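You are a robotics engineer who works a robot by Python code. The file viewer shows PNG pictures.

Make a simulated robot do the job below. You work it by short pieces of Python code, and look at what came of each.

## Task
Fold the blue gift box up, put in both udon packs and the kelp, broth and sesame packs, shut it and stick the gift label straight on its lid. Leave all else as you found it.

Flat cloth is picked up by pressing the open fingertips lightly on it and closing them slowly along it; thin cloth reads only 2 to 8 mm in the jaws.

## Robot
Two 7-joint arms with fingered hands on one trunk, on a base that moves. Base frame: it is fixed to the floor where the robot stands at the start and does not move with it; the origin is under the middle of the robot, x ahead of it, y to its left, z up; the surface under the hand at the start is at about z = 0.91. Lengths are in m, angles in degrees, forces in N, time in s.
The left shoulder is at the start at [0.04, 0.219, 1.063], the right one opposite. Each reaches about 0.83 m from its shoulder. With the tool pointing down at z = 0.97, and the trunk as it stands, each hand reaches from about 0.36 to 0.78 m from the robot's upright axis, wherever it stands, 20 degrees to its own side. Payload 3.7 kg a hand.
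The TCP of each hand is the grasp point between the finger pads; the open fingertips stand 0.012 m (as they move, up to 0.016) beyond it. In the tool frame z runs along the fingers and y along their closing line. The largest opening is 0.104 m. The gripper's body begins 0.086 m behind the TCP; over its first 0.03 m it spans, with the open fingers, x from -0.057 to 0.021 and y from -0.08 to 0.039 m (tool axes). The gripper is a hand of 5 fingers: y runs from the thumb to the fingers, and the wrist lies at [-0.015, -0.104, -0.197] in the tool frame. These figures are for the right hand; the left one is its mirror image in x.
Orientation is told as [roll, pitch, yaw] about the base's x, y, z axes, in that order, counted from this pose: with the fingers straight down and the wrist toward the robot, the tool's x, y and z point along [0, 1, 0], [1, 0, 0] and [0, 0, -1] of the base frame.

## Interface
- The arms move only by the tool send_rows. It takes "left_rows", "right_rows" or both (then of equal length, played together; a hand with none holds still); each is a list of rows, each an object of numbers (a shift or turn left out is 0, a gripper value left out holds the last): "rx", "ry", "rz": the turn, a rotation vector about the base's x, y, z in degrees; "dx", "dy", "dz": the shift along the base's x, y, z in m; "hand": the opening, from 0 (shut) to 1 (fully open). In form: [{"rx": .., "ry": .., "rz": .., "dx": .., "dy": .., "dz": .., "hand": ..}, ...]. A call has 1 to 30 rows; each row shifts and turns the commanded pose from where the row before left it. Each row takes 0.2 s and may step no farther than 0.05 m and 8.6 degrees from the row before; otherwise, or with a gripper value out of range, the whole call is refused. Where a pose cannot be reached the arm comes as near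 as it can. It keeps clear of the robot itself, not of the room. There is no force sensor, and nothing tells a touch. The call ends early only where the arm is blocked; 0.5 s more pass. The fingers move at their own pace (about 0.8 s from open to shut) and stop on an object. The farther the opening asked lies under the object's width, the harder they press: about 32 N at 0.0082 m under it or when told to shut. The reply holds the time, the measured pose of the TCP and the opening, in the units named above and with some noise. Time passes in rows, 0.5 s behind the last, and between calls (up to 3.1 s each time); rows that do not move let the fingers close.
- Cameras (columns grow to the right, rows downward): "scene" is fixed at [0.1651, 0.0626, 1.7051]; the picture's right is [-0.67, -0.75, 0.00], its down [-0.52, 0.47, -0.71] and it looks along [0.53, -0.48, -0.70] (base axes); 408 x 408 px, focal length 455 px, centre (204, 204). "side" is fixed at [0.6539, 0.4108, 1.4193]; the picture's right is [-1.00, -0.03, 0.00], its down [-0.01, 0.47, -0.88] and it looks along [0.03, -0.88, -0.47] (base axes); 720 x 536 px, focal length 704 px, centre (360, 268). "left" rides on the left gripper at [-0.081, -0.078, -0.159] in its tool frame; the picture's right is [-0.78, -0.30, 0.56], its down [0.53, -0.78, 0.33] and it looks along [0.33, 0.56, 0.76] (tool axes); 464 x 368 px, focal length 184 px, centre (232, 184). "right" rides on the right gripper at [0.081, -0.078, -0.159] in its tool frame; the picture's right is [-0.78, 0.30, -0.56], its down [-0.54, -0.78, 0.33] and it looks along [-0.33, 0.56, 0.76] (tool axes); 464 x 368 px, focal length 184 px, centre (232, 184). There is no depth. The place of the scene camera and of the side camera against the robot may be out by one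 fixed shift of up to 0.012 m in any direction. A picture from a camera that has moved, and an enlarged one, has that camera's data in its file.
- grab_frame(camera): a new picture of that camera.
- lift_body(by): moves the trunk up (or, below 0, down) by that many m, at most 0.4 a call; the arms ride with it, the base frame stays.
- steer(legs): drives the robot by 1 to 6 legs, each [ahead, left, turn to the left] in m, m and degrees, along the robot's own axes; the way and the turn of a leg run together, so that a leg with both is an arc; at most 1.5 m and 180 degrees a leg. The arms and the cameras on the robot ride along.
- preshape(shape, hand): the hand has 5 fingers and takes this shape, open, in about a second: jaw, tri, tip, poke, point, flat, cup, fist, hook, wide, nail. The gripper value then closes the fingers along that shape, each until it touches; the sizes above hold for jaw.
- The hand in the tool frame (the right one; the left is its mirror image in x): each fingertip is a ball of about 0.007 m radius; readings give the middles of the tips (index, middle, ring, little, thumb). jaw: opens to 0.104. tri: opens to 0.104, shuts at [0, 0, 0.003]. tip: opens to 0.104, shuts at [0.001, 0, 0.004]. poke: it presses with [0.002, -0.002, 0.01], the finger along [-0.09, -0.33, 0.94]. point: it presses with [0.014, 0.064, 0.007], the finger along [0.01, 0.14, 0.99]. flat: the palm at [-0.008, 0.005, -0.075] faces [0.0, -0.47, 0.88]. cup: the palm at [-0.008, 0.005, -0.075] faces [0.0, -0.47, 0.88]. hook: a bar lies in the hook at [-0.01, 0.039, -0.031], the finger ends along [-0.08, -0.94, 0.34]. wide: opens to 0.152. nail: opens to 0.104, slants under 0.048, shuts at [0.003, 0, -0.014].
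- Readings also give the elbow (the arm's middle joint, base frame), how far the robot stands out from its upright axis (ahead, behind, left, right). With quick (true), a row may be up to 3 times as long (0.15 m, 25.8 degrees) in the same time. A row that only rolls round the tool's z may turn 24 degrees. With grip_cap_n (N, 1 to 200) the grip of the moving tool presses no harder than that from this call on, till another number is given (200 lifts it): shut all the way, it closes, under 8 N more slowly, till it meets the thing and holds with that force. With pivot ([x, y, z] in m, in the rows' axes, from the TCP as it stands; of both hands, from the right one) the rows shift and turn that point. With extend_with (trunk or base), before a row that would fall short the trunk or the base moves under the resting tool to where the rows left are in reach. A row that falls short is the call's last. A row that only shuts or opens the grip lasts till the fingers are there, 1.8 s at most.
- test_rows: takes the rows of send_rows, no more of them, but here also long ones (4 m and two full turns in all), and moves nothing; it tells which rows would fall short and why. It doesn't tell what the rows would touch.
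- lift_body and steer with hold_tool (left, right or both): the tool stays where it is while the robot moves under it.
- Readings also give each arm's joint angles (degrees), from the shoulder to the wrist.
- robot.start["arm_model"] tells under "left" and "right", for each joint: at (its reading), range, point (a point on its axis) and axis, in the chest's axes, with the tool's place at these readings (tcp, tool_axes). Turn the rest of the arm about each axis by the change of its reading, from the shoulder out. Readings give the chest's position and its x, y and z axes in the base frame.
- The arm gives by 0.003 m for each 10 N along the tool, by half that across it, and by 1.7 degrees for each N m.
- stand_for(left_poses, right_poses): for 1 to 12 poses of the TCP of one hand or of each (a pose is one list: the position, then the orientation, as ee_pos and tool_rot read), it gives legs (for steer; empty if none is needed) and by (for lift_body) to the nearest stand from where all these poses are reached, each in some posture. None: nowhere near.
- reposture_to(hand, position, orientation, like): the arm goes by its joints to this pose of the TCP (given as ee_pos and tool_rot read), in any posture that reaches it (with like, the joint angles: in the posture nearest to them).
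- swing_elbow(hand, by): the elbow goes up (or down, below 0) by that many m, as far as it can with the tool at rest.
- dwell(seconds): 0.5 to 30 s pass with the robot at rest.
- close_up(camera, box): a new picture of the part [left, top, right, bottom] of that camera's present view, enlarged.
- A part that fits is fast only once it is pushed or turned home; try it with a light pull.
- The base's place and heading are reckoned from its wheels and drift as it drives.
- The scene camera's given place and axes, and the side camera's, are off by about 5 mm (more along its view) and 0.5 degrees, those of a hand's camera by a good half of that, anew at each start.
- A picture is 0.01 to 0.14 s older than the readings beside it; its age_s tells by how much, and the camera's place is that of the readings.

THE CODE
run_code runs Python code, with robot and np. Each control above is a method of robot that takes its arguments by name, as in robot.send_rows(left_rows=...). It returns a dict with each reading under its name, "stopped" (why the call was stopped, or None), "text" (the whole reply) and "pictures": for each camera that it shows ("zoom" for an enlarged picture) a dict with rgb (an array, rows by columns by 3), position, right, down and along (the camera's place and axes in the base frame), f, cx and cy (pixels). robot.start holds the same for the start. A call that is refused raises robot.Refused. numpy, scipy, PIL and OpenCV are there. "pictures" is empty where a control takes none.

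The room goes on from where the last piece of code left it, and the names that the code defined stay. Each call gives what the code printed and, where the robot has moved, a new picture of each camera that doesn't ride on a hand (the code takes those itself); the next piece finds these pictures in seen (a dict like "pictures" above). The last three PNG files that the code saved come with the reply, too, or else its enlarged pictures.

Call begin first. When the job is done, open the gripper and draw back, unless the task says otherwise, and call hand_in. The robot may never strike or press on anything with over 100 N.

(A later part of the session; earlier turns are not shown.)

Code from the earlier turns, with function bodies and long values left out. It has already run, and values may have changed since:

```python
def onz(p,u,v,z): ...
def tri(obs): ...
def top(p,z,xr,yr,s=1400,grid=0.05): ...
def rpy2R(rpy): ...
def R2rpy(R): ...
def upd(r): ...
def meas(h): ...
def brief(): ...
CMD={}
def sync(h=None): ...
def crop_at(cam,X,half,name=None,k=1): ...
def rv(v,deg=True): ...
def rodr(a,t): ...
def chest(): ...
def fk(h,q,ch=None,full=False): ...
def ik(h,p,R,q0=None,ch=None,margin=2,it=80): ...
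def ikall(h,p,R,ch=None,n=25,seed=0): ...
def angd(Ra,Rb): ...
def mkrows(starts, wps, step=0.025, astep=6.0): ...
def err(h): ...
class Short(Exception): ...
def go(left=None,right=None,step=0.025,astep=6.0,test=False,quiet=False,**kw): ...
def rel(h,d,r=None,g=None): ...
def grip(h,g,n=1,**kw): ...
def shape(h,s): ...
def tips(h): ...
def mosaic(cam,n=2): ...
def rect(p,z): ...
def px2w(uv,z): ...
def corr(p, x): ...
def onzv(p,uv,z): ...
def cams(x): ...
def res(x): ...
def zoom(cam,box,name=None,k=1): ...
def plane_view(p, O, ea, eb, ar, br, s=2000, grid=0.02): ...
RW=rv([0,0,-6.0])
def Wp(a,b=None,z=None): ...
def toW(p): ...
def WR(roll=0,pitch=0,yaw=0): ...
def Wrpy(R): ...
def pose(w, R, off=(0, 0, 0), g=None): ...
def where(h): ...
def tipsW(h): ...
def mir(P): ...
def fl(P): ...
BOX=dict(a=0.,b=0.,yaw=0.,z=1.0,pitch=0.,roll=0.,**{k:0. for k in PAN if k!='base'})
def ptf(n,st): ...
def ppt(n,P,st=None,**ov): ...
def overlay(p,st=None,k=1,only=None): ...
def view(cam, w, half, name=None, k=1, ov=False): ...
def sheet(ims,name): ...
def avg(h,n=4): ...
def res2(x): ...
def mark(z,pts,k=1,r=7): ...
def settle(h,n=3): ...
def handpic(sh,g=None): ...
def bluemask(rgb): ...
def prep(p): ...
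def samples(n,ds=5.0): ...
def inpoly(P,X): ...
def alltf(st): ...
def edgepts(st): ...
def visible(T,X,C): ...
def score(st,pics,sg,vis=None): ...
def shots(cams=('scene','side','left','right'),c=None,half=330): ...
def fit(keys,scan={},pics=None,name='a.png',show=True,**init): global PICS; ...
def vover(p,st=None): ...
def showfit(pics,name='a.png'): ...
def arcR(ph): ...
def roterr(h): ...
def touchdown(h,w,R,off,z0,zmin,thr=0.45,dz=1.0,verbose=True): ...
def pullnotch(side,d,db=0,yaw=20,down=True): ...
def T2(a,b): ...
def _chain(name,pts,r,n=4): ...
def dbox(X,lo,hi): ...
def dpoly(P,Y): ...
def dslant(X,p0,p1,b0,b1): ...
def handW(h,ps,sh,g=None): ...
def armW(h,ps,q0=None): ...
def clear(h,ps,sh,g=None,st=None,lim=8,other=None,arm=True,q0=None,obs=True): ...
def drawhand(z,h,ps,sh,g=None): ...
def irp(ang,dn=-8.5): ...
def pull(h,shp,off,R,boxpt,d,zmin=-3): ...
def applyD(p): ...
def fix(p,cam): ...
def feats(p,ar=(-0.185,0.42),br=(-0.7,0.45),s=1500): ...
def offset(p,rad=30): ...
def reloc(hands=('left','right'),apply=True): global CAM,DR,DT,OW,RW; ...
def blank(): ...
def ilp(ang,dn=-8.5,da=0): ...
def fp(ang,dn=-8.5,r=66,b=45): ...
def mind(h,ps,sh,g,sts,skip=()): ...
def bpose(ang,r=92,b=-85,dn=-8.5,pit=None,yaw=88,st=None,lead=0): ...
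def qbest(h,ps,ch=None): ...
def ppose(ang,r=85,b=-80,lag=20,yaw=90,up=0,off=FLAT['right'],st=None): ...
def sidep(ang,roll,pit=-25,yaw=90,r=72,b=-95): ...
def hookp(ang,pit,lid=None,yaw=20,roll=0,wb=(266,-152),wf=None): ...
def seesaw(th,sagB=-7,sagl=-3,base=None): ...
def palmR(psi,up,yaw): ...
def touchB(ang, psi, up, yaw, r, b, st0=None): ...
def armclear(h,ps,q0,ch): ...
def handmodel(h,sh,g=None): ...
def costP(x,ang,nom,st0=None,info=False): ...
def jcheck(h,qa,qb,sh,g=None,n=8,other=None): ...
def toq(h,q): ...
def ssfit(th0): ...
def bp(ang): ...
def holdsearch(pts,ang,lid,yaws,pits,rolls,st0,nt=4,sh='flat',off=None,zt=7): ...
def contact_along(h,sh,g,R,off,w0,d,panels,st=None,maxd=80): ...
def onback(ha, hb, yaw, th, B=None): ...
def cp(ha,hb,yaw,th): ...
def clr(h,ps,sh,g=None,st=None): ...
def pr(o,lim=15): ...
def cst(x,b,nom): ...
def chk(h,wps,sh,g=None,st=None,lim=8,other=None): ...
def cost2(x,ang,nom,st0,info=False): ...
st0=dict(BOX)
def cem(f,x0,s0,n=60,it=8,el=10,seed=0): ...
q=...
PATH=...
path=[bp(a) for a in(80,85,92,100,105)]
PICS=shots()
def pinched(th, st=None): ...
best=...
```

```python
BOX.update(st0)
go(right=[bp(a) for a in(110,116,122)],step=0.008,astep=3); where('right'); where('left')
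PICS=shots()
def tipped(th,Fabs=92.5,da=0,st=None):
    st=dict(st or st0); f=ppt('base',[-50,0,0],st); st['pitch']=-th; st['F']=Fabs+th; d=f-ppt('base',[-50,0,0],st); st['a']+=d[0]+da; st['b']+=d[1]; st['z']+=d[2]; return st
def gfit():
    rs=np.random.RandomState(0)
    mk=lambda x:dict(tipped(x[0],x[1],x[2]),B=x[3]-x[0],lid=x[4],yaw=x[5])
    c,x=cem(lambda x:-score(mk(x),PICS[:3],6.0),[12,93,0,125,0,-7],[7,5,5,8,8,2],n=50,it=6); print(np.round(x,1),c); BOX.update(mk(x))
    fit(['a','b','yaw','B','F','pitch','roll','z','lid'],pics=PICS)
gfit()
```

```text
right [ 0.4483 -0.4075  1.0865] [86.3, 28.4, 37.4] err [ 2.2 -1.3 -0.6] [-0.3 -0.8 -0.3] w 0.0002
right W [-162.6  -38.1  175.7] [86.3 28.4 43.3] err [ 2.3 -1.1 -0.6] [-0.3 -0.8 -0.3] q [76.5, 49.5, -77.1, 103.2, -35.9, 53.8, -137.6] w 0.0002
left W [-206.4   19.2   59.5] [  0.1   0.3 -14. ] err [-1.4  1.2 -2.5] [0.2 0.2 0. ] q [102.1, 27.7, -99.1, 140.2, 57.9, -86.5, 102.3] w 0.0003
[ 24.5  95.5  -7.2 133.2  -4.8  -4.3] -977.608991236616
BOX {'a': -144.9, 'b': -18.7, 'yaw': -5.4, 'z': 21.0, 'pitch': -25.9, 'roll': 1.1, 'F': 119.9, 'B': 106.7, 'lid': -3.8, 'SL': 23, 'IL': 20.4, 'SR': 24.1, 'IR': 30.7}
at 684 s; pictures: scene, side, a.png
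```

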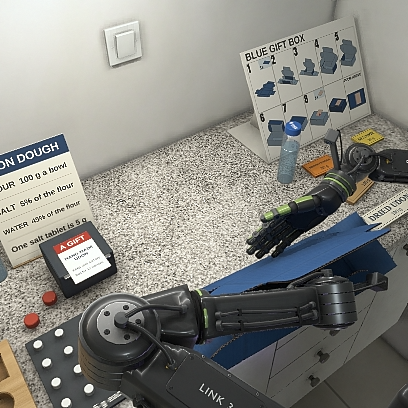

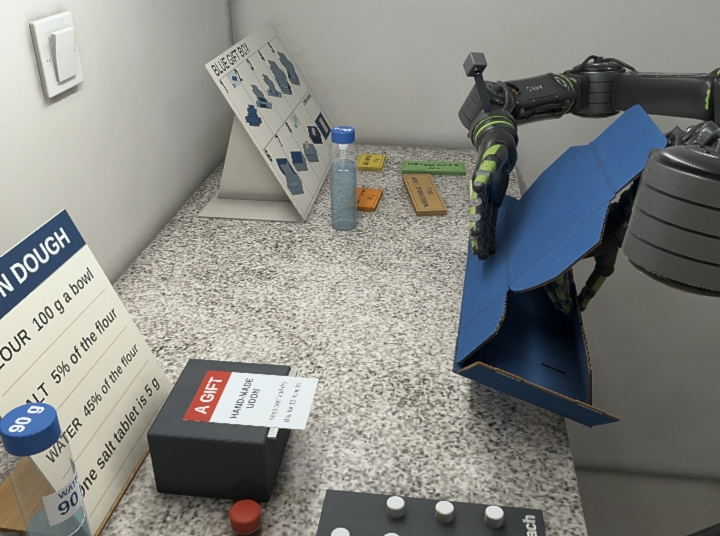

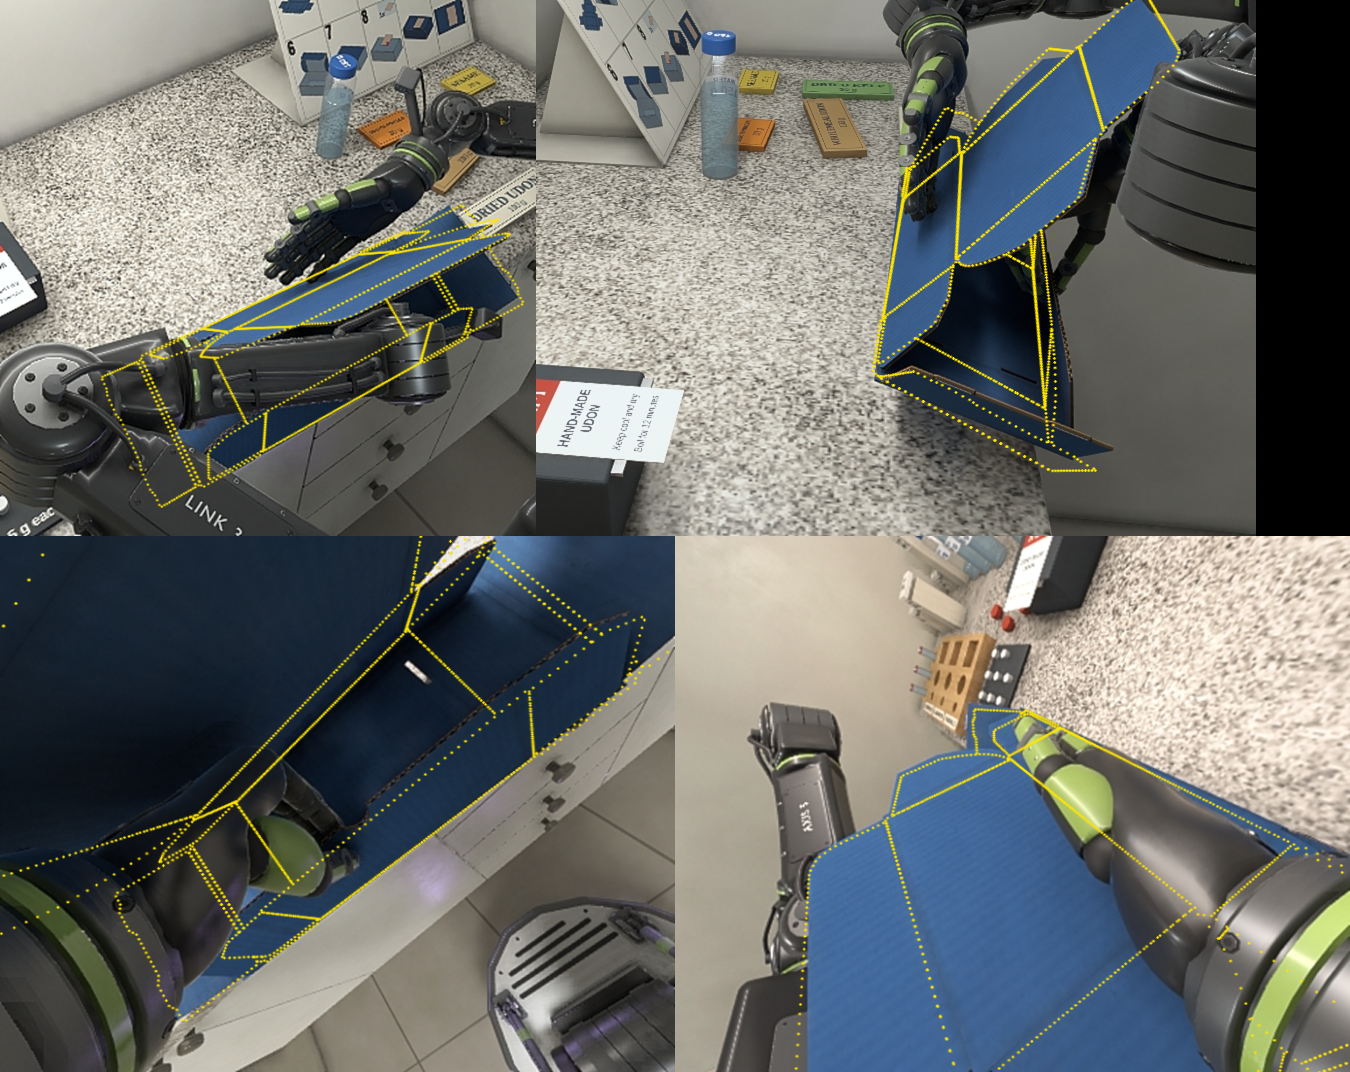

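```python
BOX.update(st0)
go(right=[bp(a) for a in(126,131)],step=0.006,astep=3); where('right'); where('left'); print(np.round(tipsW('right')))
PICS=shots()
def gfit(x0=[12,93,0,132,-5,-6]):
    mk=lambda x:dict(tipped(x[0],x[1],x[2]),B=x[3]-x[0],lid=x[4],yaw=x[5])
    c,x=cem(lambda x:-score(mk(x),PICS[:3],6.0),x0,[8,4,5,5,8,2],n=50,it=6); print(np.round(x,1),c); BOX.update(mk(x))
    fit(['a','b','yaw','B','F','pitch','roll','z','lid','L'],pics=PICS)
gfit()
```

```text
right [ 0.4381 -0.4019  1.0747] [84.2, 30.0, 35.3] err [ 2.5 -2.1 -0.7] [-0.3 -0.9 -0.4] w 0.0002
right W [-173.3  -33.6  163.9] [84.2 30.  41.2] err [ 2.7 -1.8 -0.7] [-0.3 -0.9 -0.4] q [77.1, 50.6, -79.0, 107.0, -39.3, 50.8, -134.5] w 0.0002
left W [-207.5   18.9   61.1] [  0.1   0.5 -14. ] err [-2.5  0.8 -0.9] [0.3 0.4 0. ] q [102.1, 27.8, -99.1, 140.2, 57.9, -86.3, 102.2] w 0.0003
[[ -91.    9.  127.]
 [ -94.    9.  103.]
 [-103.   -8.   89.]
 [-114.  -39.   82.]
 [ -92.  -19.  174.]]
[ 11.1  97.1 -16.5 132.6 -12.3  -8.2] -1087.0686222355512
BOX {'a': -153.5, 'b': -35.9, 'yaw': -7.3, 'z': 10.6, 'pitch': -11.5, 'roll': 2.0, 'F': 110.2, 'B': 123.3, 'lid': -14.4, 'L': -1.4, 'SL': 23, 'IL': 20.4, 'SR': 24.1, 'IR': 30.7}
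at 685 s; pictures: scene, side, a.png
```

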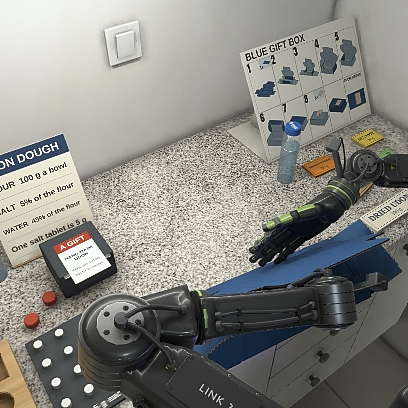

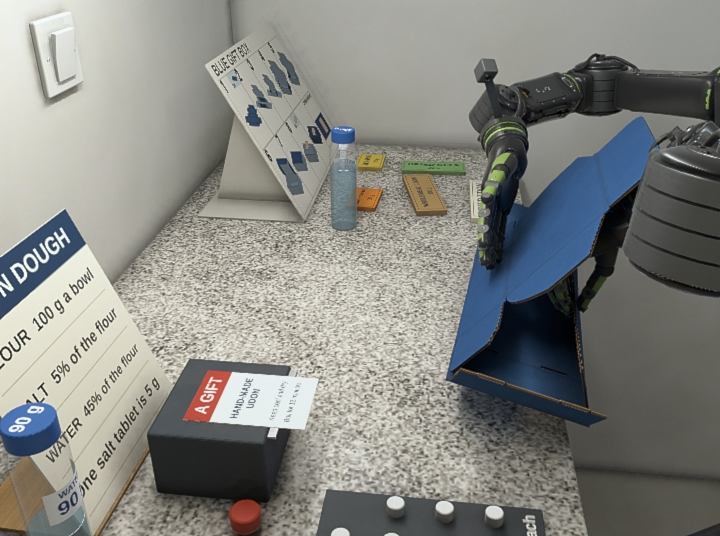

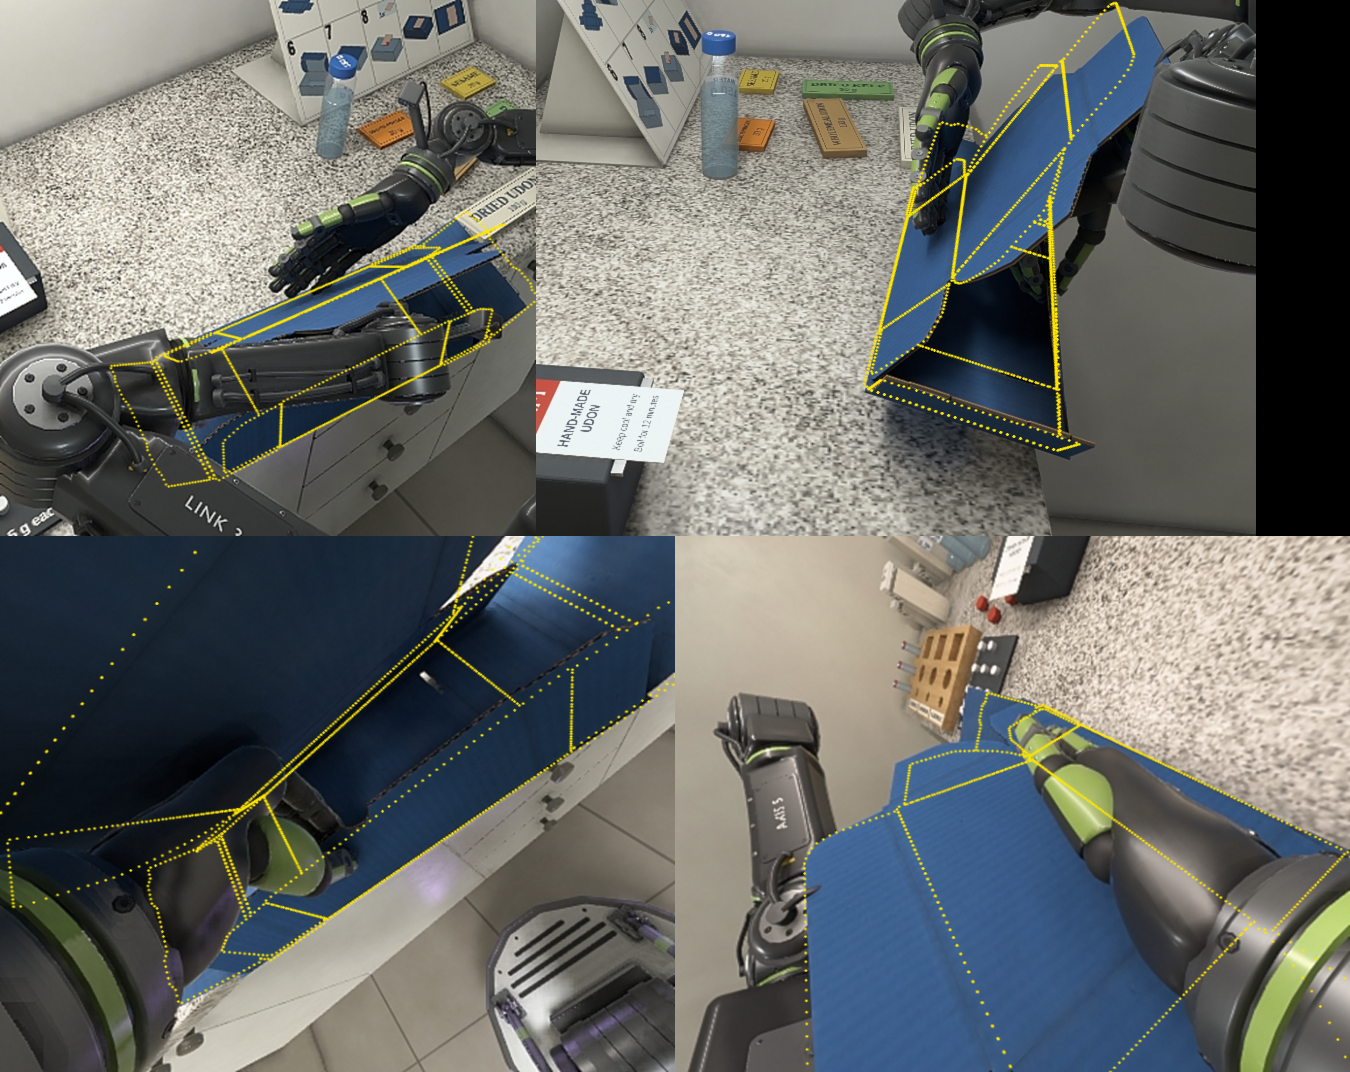

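```python
def pinchst(x):
    th,Fabs,Babs,lid,yaw,dz,roll,WL=x
    st=dict(st0); piv=ppt('F',[-76-57,28,0],st)
    st.update(pitch=-th,F=Fabs+th,B=Babs-th,lid=lid,yaw=yaw,roll=roll,WL=WL); d=piv-ppt('F',[-76-57,28,0],st); st['a']+=d[0]; st['b']+=d[1]; st['z']+=d[2]+dz; return st
def gfit(x0,s=[6,3,5,6,2,3,1,3]):
    pen=lambda x:0.3*x[5]**2+2*x[6]**2+0.3*x[7]**2
    c,x=cem(lambda x:-score(pinchst(x),PICS,6.0)+pen(x),x0,s,n=60,it=5)
    c,x=cem(lambda x:-score(pinchst(x),PICS,2.5)+pen(x),x,np.array(s)/2,n=60,it=6); print('tip,Fabs,Babs,lid,yaw,dz,roll,WL',np.round(x,1),round(c),'B',round(x[2]-x[0],1)); BOX.update(pinchst(x)); showfit(PICS); return x
xx=gfit([18,92,135,-8,-6,0,0,0])
```

```text
tip,Fabs,Babs,lid,yaw,dz,roll,WL [ 13.2 107.6 135.8 -15.3  -7.5  -5.8   3.7   6.7] -888 B 122.7
at 685 s; pictures: a.png
```

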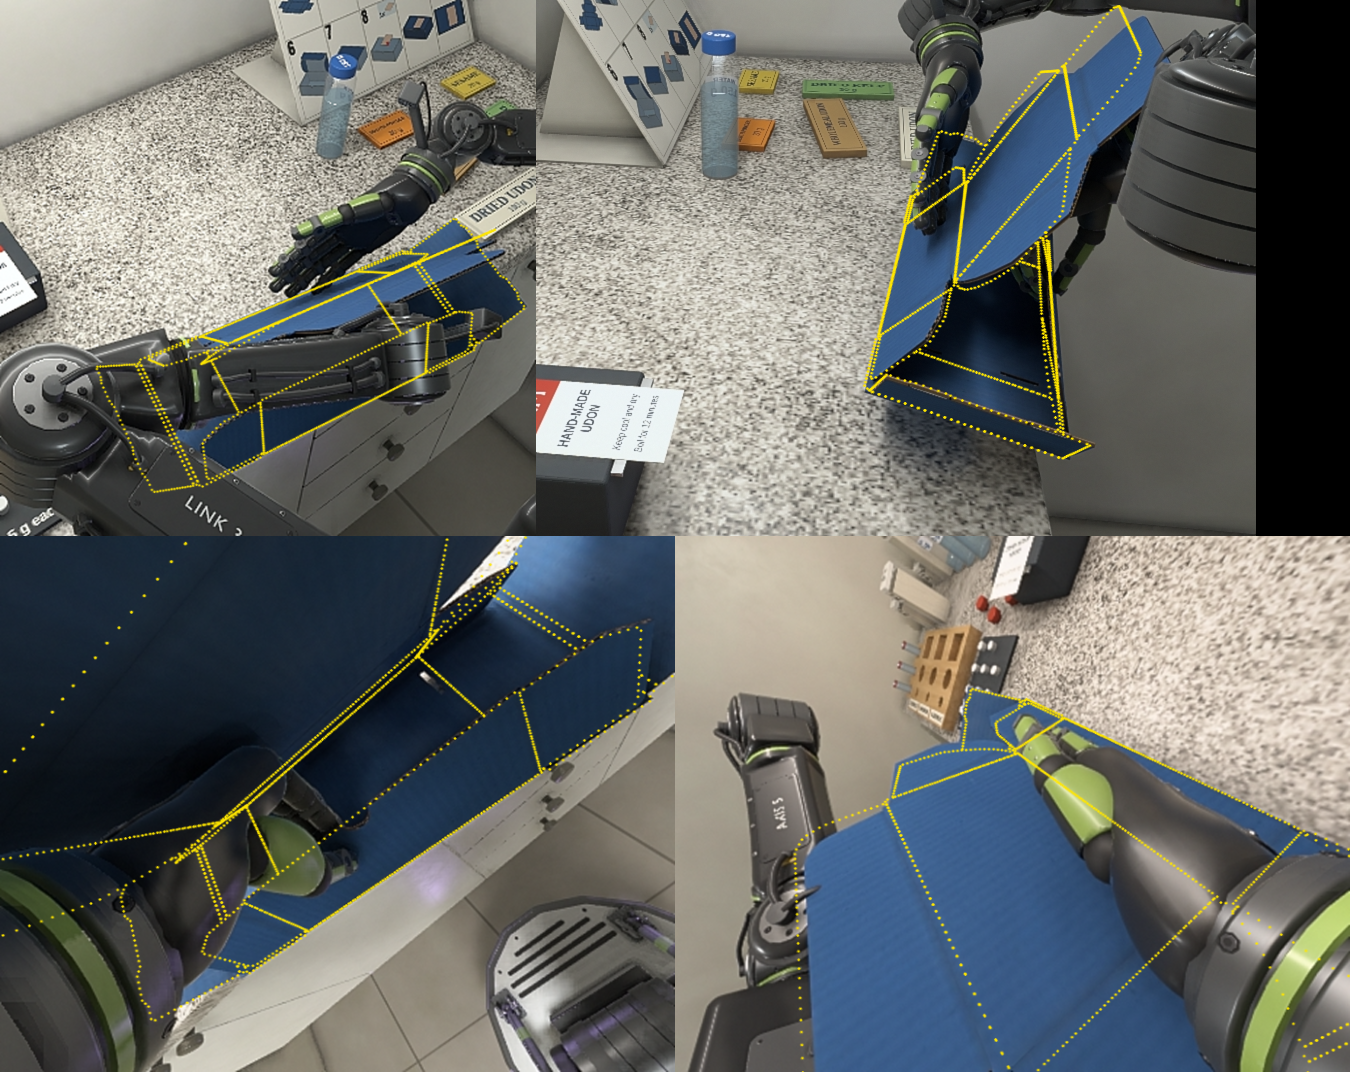

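```python
go(right=rel('right',RW@np.array([0.002,0,-0.012])),step=0.004); where('right'); where('left'); print(np.round(tipsW('right')))
PICS=shots(); xx=gfit(xx+[-5,0,0,-3,0,0,-2,-3],s=[4,4,4,6,2,3,1,3])
```

```text
right [ 0.4399 -0.4004  1.0641] [84.1, 29.8, 35.2] err [ 2.3 -0.4  0.7] [-0.2 -1.2 -0.4] w 0.0002
right W [-171.7  -31.9  153.3] [84.1 29.8 41.1] err [ 2.3 -0.2  0.7] [-0.2 -1.2 -0.4] q [75.7, 50.2, -79.1, 106.2, -39.7, 50.6, -135.9] w 0.0002
left W [-207.9   18.7   61. ] [ -0.1   0.5 -14.2] err [-2.9  0.7 -1. ] [ 0.1  0.5 -0.1] q [102.0, 27.9, -99.1, 140.3, 58.0, -86.2, 102.1] w 0.0003
[[ -89.   11.  117.]
 [ -93.   11.   93.]
 [-101.   -6.   79.]
 [-113.  -37.   71.]
 [ -90.  -17.  163.]]
tip,Fabs,Babs,lid,yaw,dz,roll,WL [  8.1 111.6 133.9 -13.6  -7.7  -4.9   1.7   1.4] -916 B 125.8
at 686 s; pictures: scene, side, a.png
```

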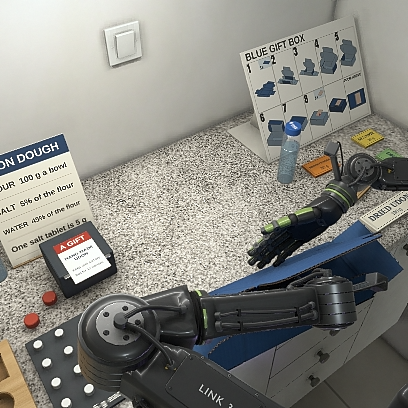

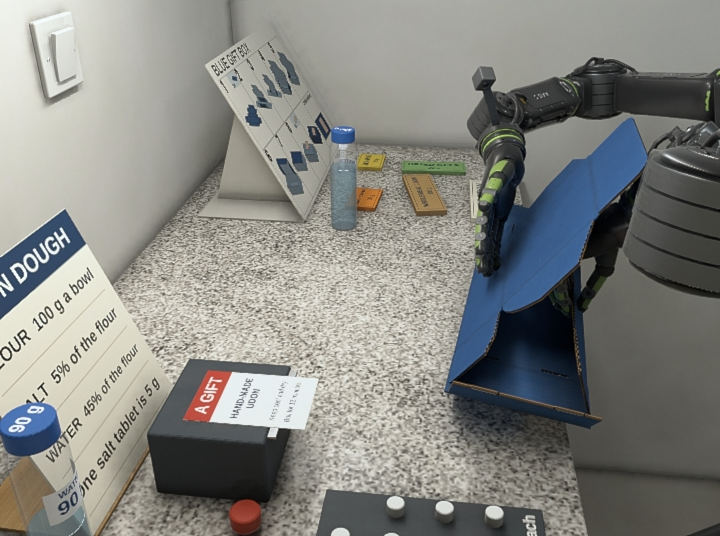

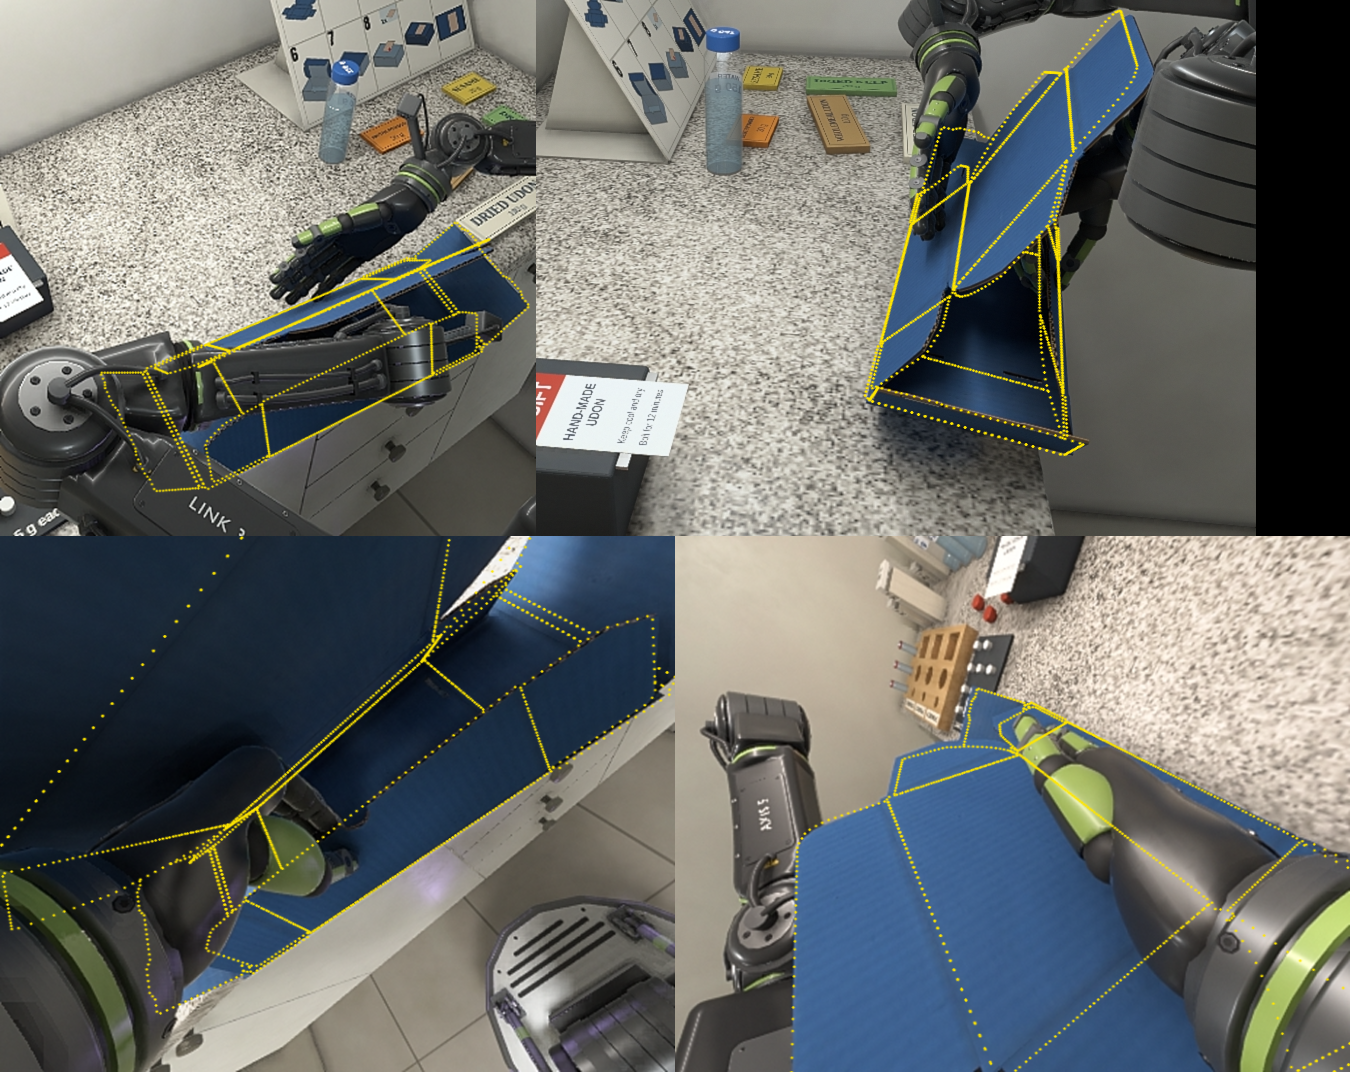

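```python
go(right=rel('right',RW@np.array([-0.003,0,-0.012])),step=0.004); where('right'); where('left'); print(np.round(tipsW('right')))
PICS=shots(); xx=gfit(xx+[-4,2,0,-3,0,0,-1,0],s=[3,3,3,5,2,3,1,3])
```

```text
right [ 0.4384 -0.4008  1.0509] [83.9, 29.5, 35.1] err [ 3.8 -1.1 -0.5] [-0.2 -1.5 -0.4] w 0.0002
right W [-173.2  -32.5  140.1] [83.9 29.5 41. ] err [ 3.9 -0.7 -0.5] [-0.2 -1.5 -0.4] q [74.0, 50.4, -79.3, 106.4, -40.4, 49.8, -137.3] w 0.0002
left W [-207.4   18.9   60.2] [ -0.1   0.7 -14.4] err [-2.4  0.9 -1.8] [ 0.1  0.7 -0.3] q [102.0, 27.9, -99.1, 140.3, 58.0, -86.0, 102.1] w 0.0003
[[ -90.   10.  104.]
 [ -94.   10.   80.]
 [-102.   -7.   66.]
 [-114.  -37.   58.]
 [ -92.  -18.  151.]]
tip,Fabs,Babs,lid,yaw,dz,roll,WL [  1.  116.4 131.2 -13.2  -7.3  -3.7   1.5  -2.1] -1021 B 130.3
at 687 s; pictures: scene, side, a.png
```

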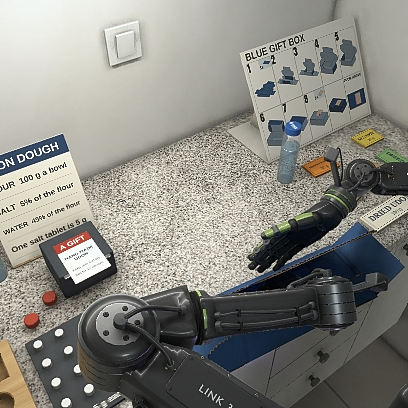

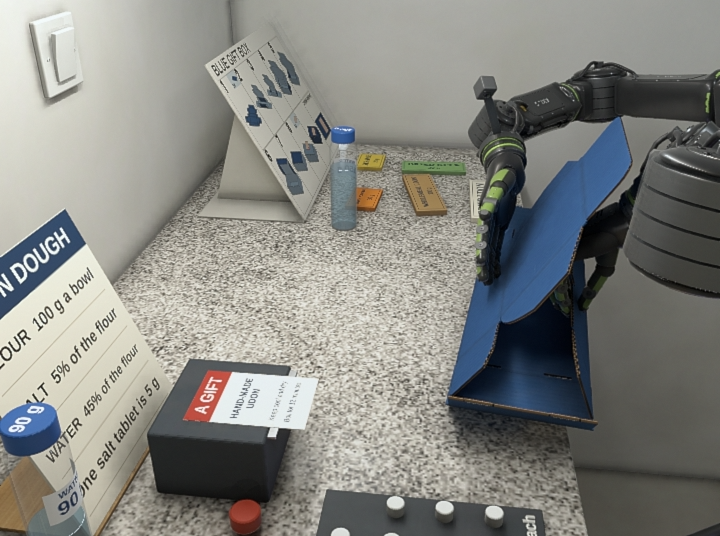

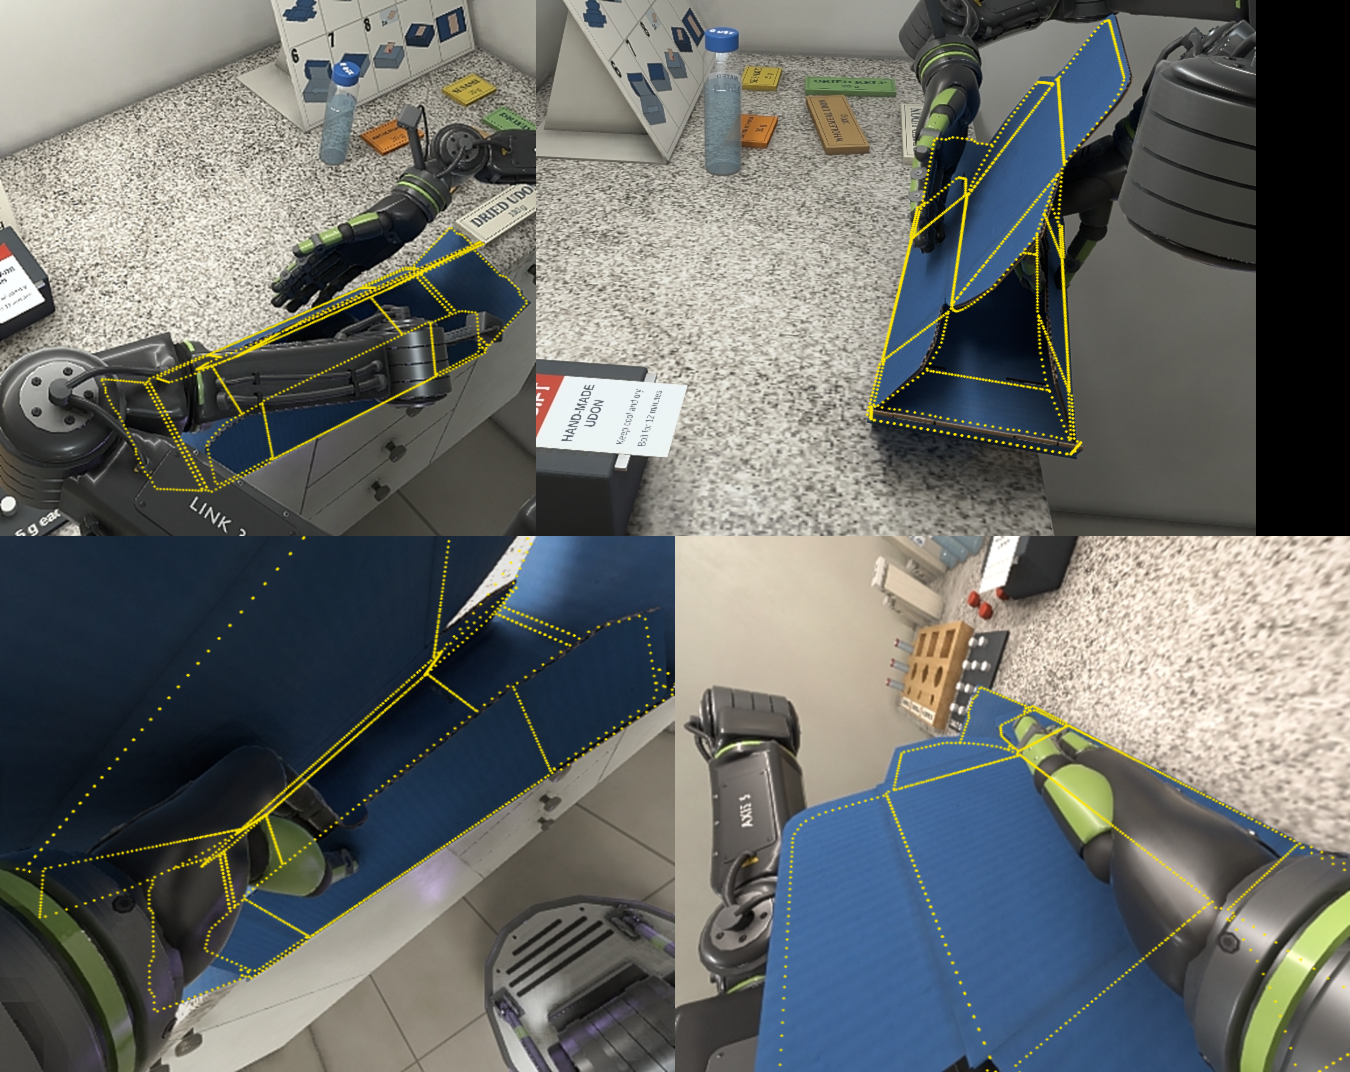

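```python
go(right=rel('right',RW@np.array([-0.002,0,-0.007])),step=0.003); where('right'); where('left'); print(np.round(tipsW('right')))
PICS=shots(); xx=gfit(xx+[-1,1,3,-3,0,0,-1,0],s=[1.5,3,3,5,2,2,1,3])
```

```text
right [ 0.4367 -0.4011  1.0452] [83.7, 29.3, 34.9] err [ 4.1 -1.7  0.8] [-0.2 -1.8 -0.5] w 0.0002
right W [-174.8  -32.9  134.4] [83.7 29.3 40.8] err [ 4.3 -1.3  0.8] [-0.2 -1.8 -0.5] q [73.2, 50.7, -79.4, 106.8, -40.8, 49.4, -138.0] w 0.0002
left W [-207.9   19.    59.8] [ -0.1   0.7 -14.4] err [-2.9  1.  -2.2] [ 0.1  0.7 -0.3] q [102.0, 28.0, -99.1, 140.4, 58.0, -85.9, 102.1] w 0.0003
[[ -92.    9.   99.]
 [ -95.   10.   75.]
 [-103.   -8.   61.]
 [-117.  -37.   55.]
 [ -93.  -18.  145.]]
tip,Fabs,Babs,lid,yaw,dz,roll,WL [  0.9 118.1 134.7 -21.8  -7.6  -4.9   0.4  -1.8] -968 B 133.8
at 689 s; pictures: scene, side, a.png
```

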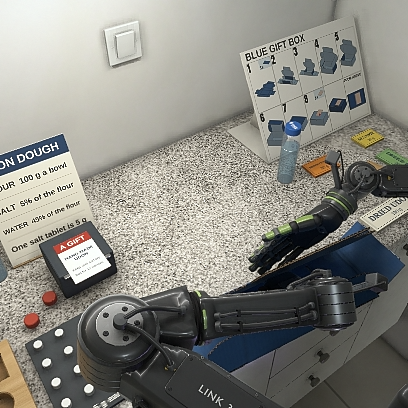

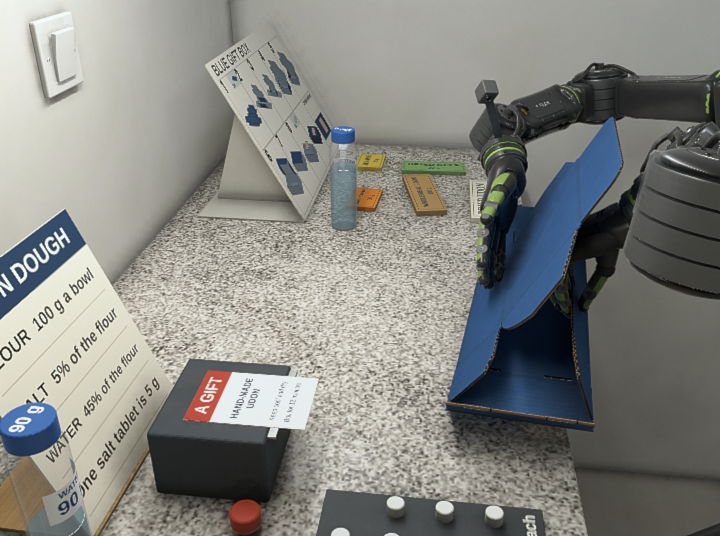

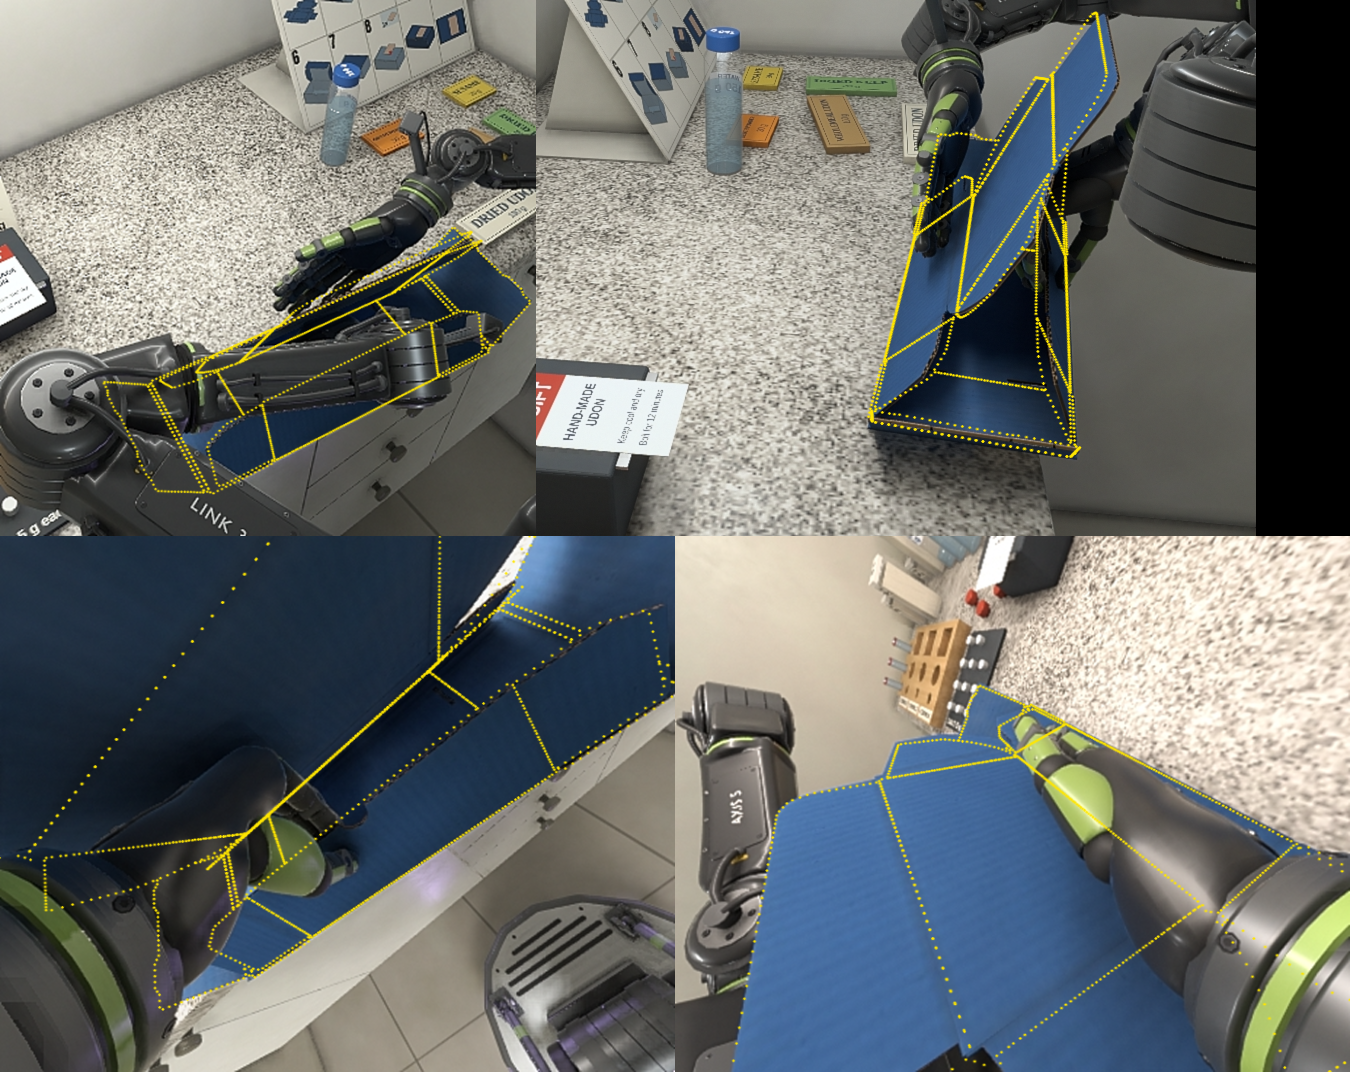

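```python
PB_max=CMD['right']; BOX.update(st0)
go(right=[rel('right',RW@np.array([0.015,0,0.008])),bp(112),bp(100),bp(85),bp(78)],step=0.008,astep=3); where('right'); where('left')
PICS=shots(); xx=gfit([0,98,88,0,-7,0,0,0],s=[1,6,5,4,2,2,0.5,2]); fit(['a','b','yaw','B','F','lid','z','pitch','roll'],pics=PICS)
```

```text
right [ 0.5199 -0.4888  1.0835] [106.0, 25.1, 46.1] err [-0.4 -1.1  1. ] [ 0.2 -0.1 -0.2] w 0.0002
right W [ -83.  -111.5  172.7] [106.   25.1  52. ] err [-0.3 -1.1  1. ] [ 0.2 -0.1 -0.2] q [67.7, 44.2, -70.7, 75.0, -19.4, 74.6, -150.8] w 0.0002
left W [-204.5   18.4   60.7] [  0.1   0.1 -14. ] err [ 0.5  0.4 -1.3] [0.1 0.1 0. ] q [102.3, 27.8, -98.9, 140.2, 57.9, -86.5, 102.3] w 0.0003
tip,Fabs,Babs,lid,yaw,dz,roll,WL [-0.3 93.8 95.4 -0.7 -4.8  2.1  0.3  0.1] -1223 B 95.7
BOX {'a': -135.5, 'b': -16.0, 'yaw': -4.6, 'z': 3.3, 'pitch': 0.2, 'roll': -0.1, 'F': 94.1, 'B': 95.4, 'lid': -0.7, 'SL': 23, 'IL': 20.4, 'SR': 24.1, 'IR': 30.7}
at 694 s; pictures: scene, side, a.png
```

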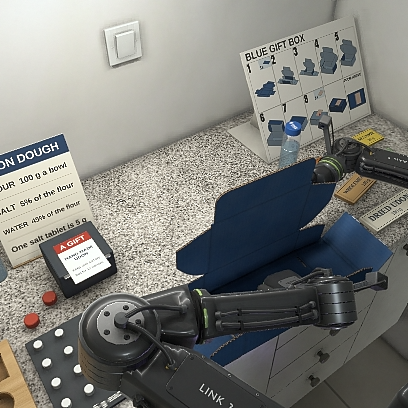

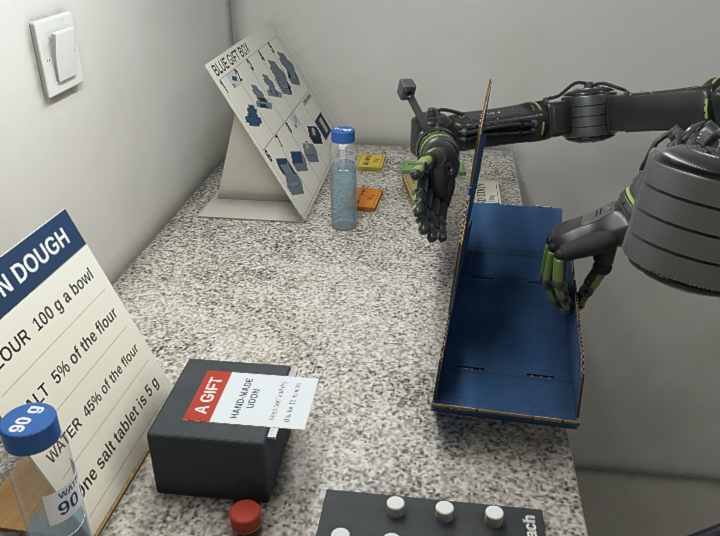

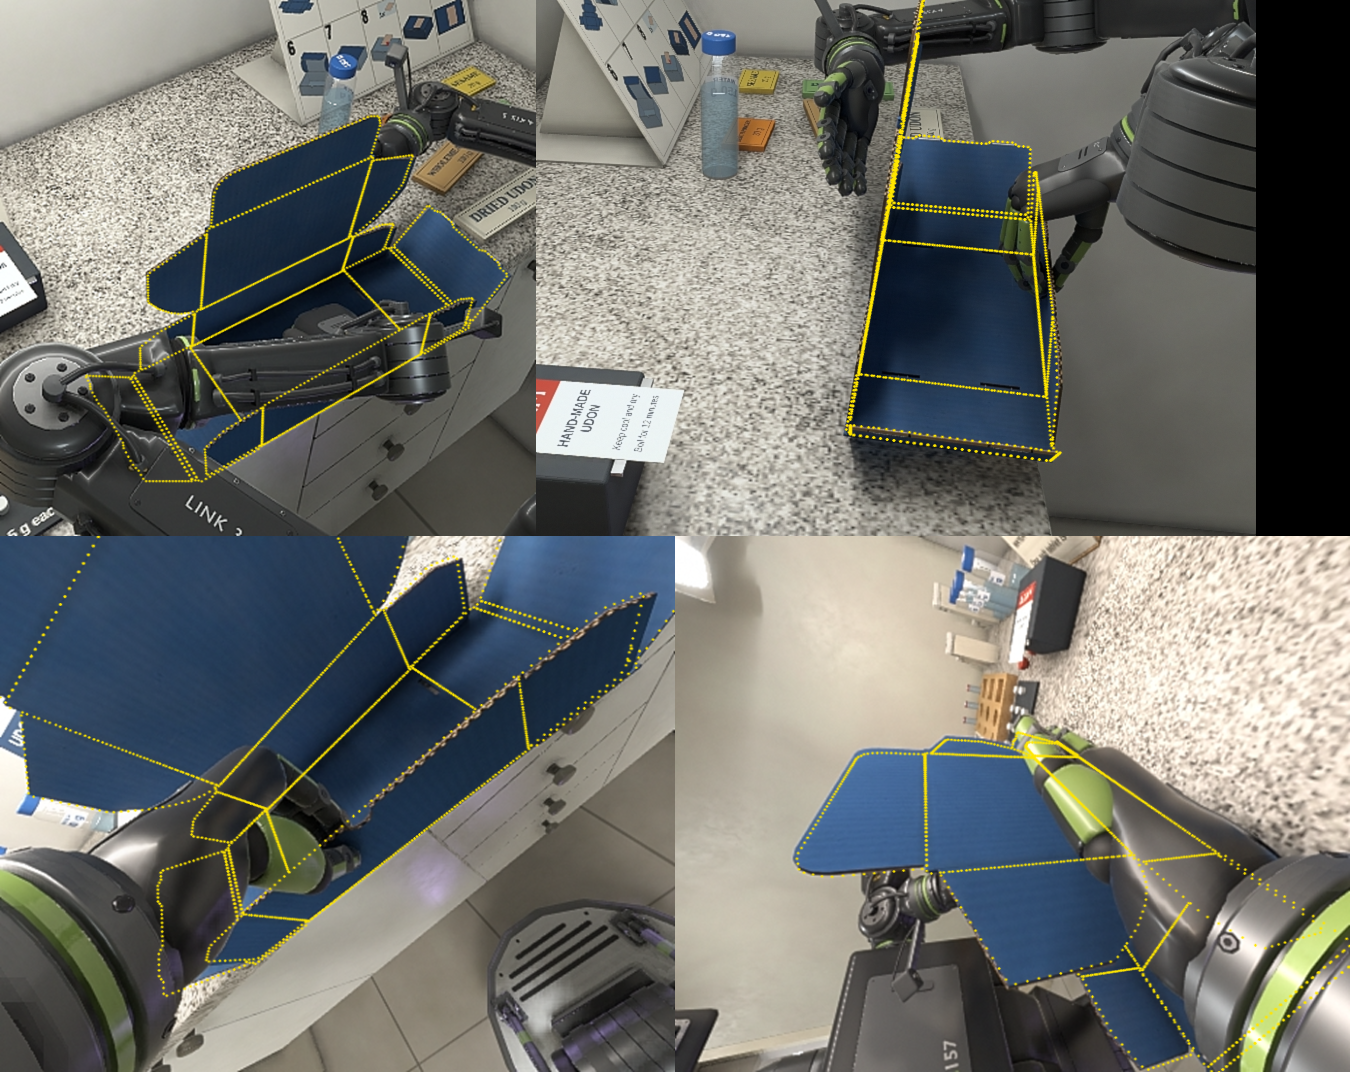

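```python
BOX.update(z=1,pitch=0,roll=0)
oth=(CMD['left'],'jaw',0)
p1=rel('right',RW@np.array([0.0,-0.06,0.06])); p2=rel('right',RW@np.array([-0.0,-0.19,0.11]))
chk('right',[p1,p2],'flat',lim=25)
q2,e=ik('right',p2[0],p2[1]); print(np.round(q2),e)
QS=[q2,np.array([80,70,-78,85,-5,65,-95.]),np.array([88,80,-77,105,0,45,-40.]),np.array([92,78,-77,100,10,20,20.]),np.array([95,75,-77,98,55,-15,15.]),np.array([84,80,-59,118,117,-68,-19.])]
for a,b in zip(QS[:-1],QS[1:]): print(np.round(b),jcheck('right',a,b,'flat',other=oth))
```

```text
path {'lid': (24, 'little_tip')} ik 0.2 [  81.   52.  -67.   51.  -15.  107. -143.]
[  81.   52.  -67.   51.  -15.  107. -143.] 1.5313997649670745e-05
[ 80.  70. -78.  85.  -5.  65. -95.] (array([ -41., -258.,  280.]), 177, [{'WR': ('little_tip', 30)}])
[ 88.  80. -77. 105.   0.  45. -40.] (array([ -57., -247.,  349.]), 177, [{'WR': ('little_tip', 30)}, {'WR': ('ring_tip', 24)}, {'WR': ('ring_tip', 22)}])
[ 92.  78. -77. 100.  10.  20.  20.] (array([  27., -323.,  370.]), 210, [])
[ 95.  75. -77.  98.  55. -15.  15.] (array([  73., -388.,  338.]), 229, [])
[ 84.  80. -59. 118. 117. -68. -19.] (array([-158., -259.,  195.]), 225, [{'WR': ('middle_tip', 22)}])
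at 694 s; pictures: none, as the robot has not moved
```

```python
QS=[q2,np.array([80,72,-78,80,-5,65,-95.]),np.array([88,82,-77,97,0,45,-40.]),np.array([92,78,-77,100,10,20,20.]),np.array([95,75,-77,98,55,-15,15.]),np.array([86,82,-59,112,117,-62,-19.])]
for a,b in zip(QS[:-1],QS[1:]): print(np.round(b),jcheck('right',a,b,'flat',other=oth))
go(right=[p1,p2],step=0.02,quiet=True)
for q in QS[1:]: toq('right',q)
where('right'); where('left'); blank()
```

```text
[ 80.  72. -78.  80.  -5.  65. -95.] (array([ -21., -305.,  279.]), 175, [])
[ 88.  82. -77.  97.   0.  45. -40.] (array([ -23., -320.,  354.]), 175, [])
[ 92.  78. -77. 100.  10.  20.  20.] (array([  27., -323.,  370.]), 211, [])
[ 95.  75. -77.  98.  55. -15.  15.] (array([  73., -388.,  338.]), 229, [])
[ 86.  82. -59. 112. 117. -62. -19.] (array([-118., -290.,  232.]), 277, [])
[77.8, 72.4, -76.3, 81.3, -5.6, 64.1, -95.5] [-397. -530.  243.]
[87.2, 82.2, -75.8, 97.5, -0.7, 44.6, -39.2] [-448. -542.  264.]
[94.5, 78.3, -79.4, 100.5, 10.7, 19.9, 20.0] [-425. -542.  275.]
[93.1, 75.0, -74.6, 98.5, 54.7, -15.7, 14.9] [-410. -534.  275.]
[92.8, 81.3, -64.2, 111.5, 117.3, -63.1, -17.8] [-445. -541.  265.]
right W [-118.2 -290.   242.3] [ -0.6 -18.4  50. ] err [0. 0. 0.] [0. 0. 0.] q [92.8, 81.3, -64.2, 111.5, 117.3, -63.1, -17.8] w 0.0002
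left W [-204.4   18.2   60.7] [  0.1   0.1 -13.7] err [ 0.6  0.2 -1.3] [0.1 0.1 0.3] q [102.0, 27.8, -99.2, 140.0, 57.5, -86.3, 102.3] w 0.0003
at 707 s; pictures: scene, side, z.png
```

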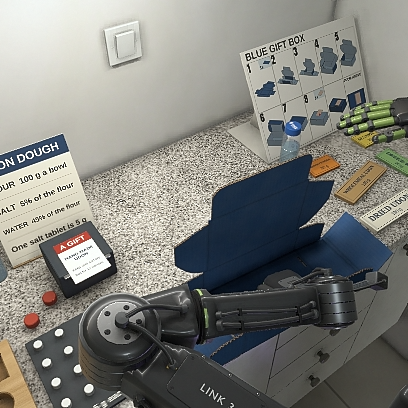

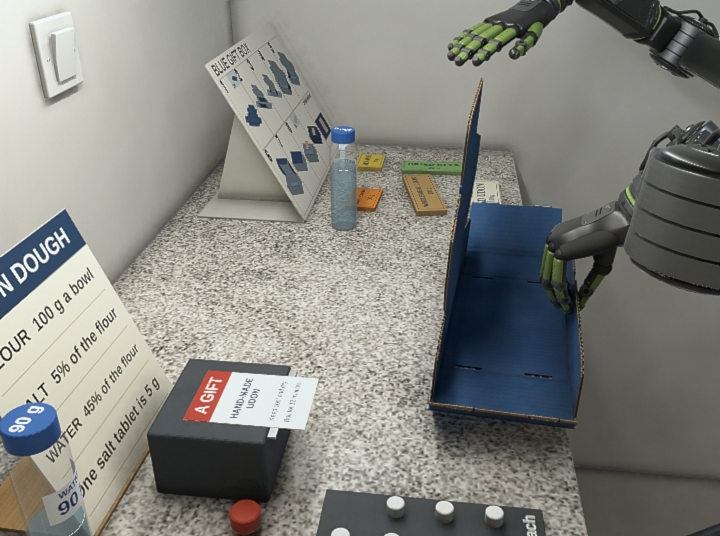

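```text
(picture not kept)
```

```python
fit(['a','b','yaw','B','F','lid'],show=False)
w=toW(CMD['left'][0]); go(left=(Wp(w+[40,4,0]),rv([0,0,4])@CMD['left'][1]),step=0.008,astep=1); where('left')
fit(['a','b','yaw','B','F','lid'],a=BOX['a']+40,b=BOX['b']+8,yaw=BOX['yaw']+3)
```

```text
BOX {'a': -133.2, 'b': -19.1, 'yaw': -4.9, 'F': 91.0, 'B': 94.9, 'lid': 0.4, 'SL': 23, 'IL': 20.4, 'SR': 24.1, 'IR': 30.7}
left [ 0.4543 -0.3466  0.9722] [0.1, 0.4, -15.8] err [ 2.1  0.9 -0.6] [0.2 0.4 0.1] w 0.0003
left W [-163.    23.1   61.4] [ 0.1  0.4 -9.9] err [ 2.   1.1 -0.6] [0.2 0.4 0.1] q [101.4, 29.5, -99.2, 133.0, 58.0, -84.4, 98.0] w 0.0003
BOX {'a': -92.8, 'b': -11.6, 'yaw': -3.5, 'F': 91.1, 'B': 93.0, 'lid': -1.0, 'SL': 23, 'IL': 20.4, 'SR': 24.1, 'IR': 30.7}
at 709 s; pictures: scene, side, a.png
```

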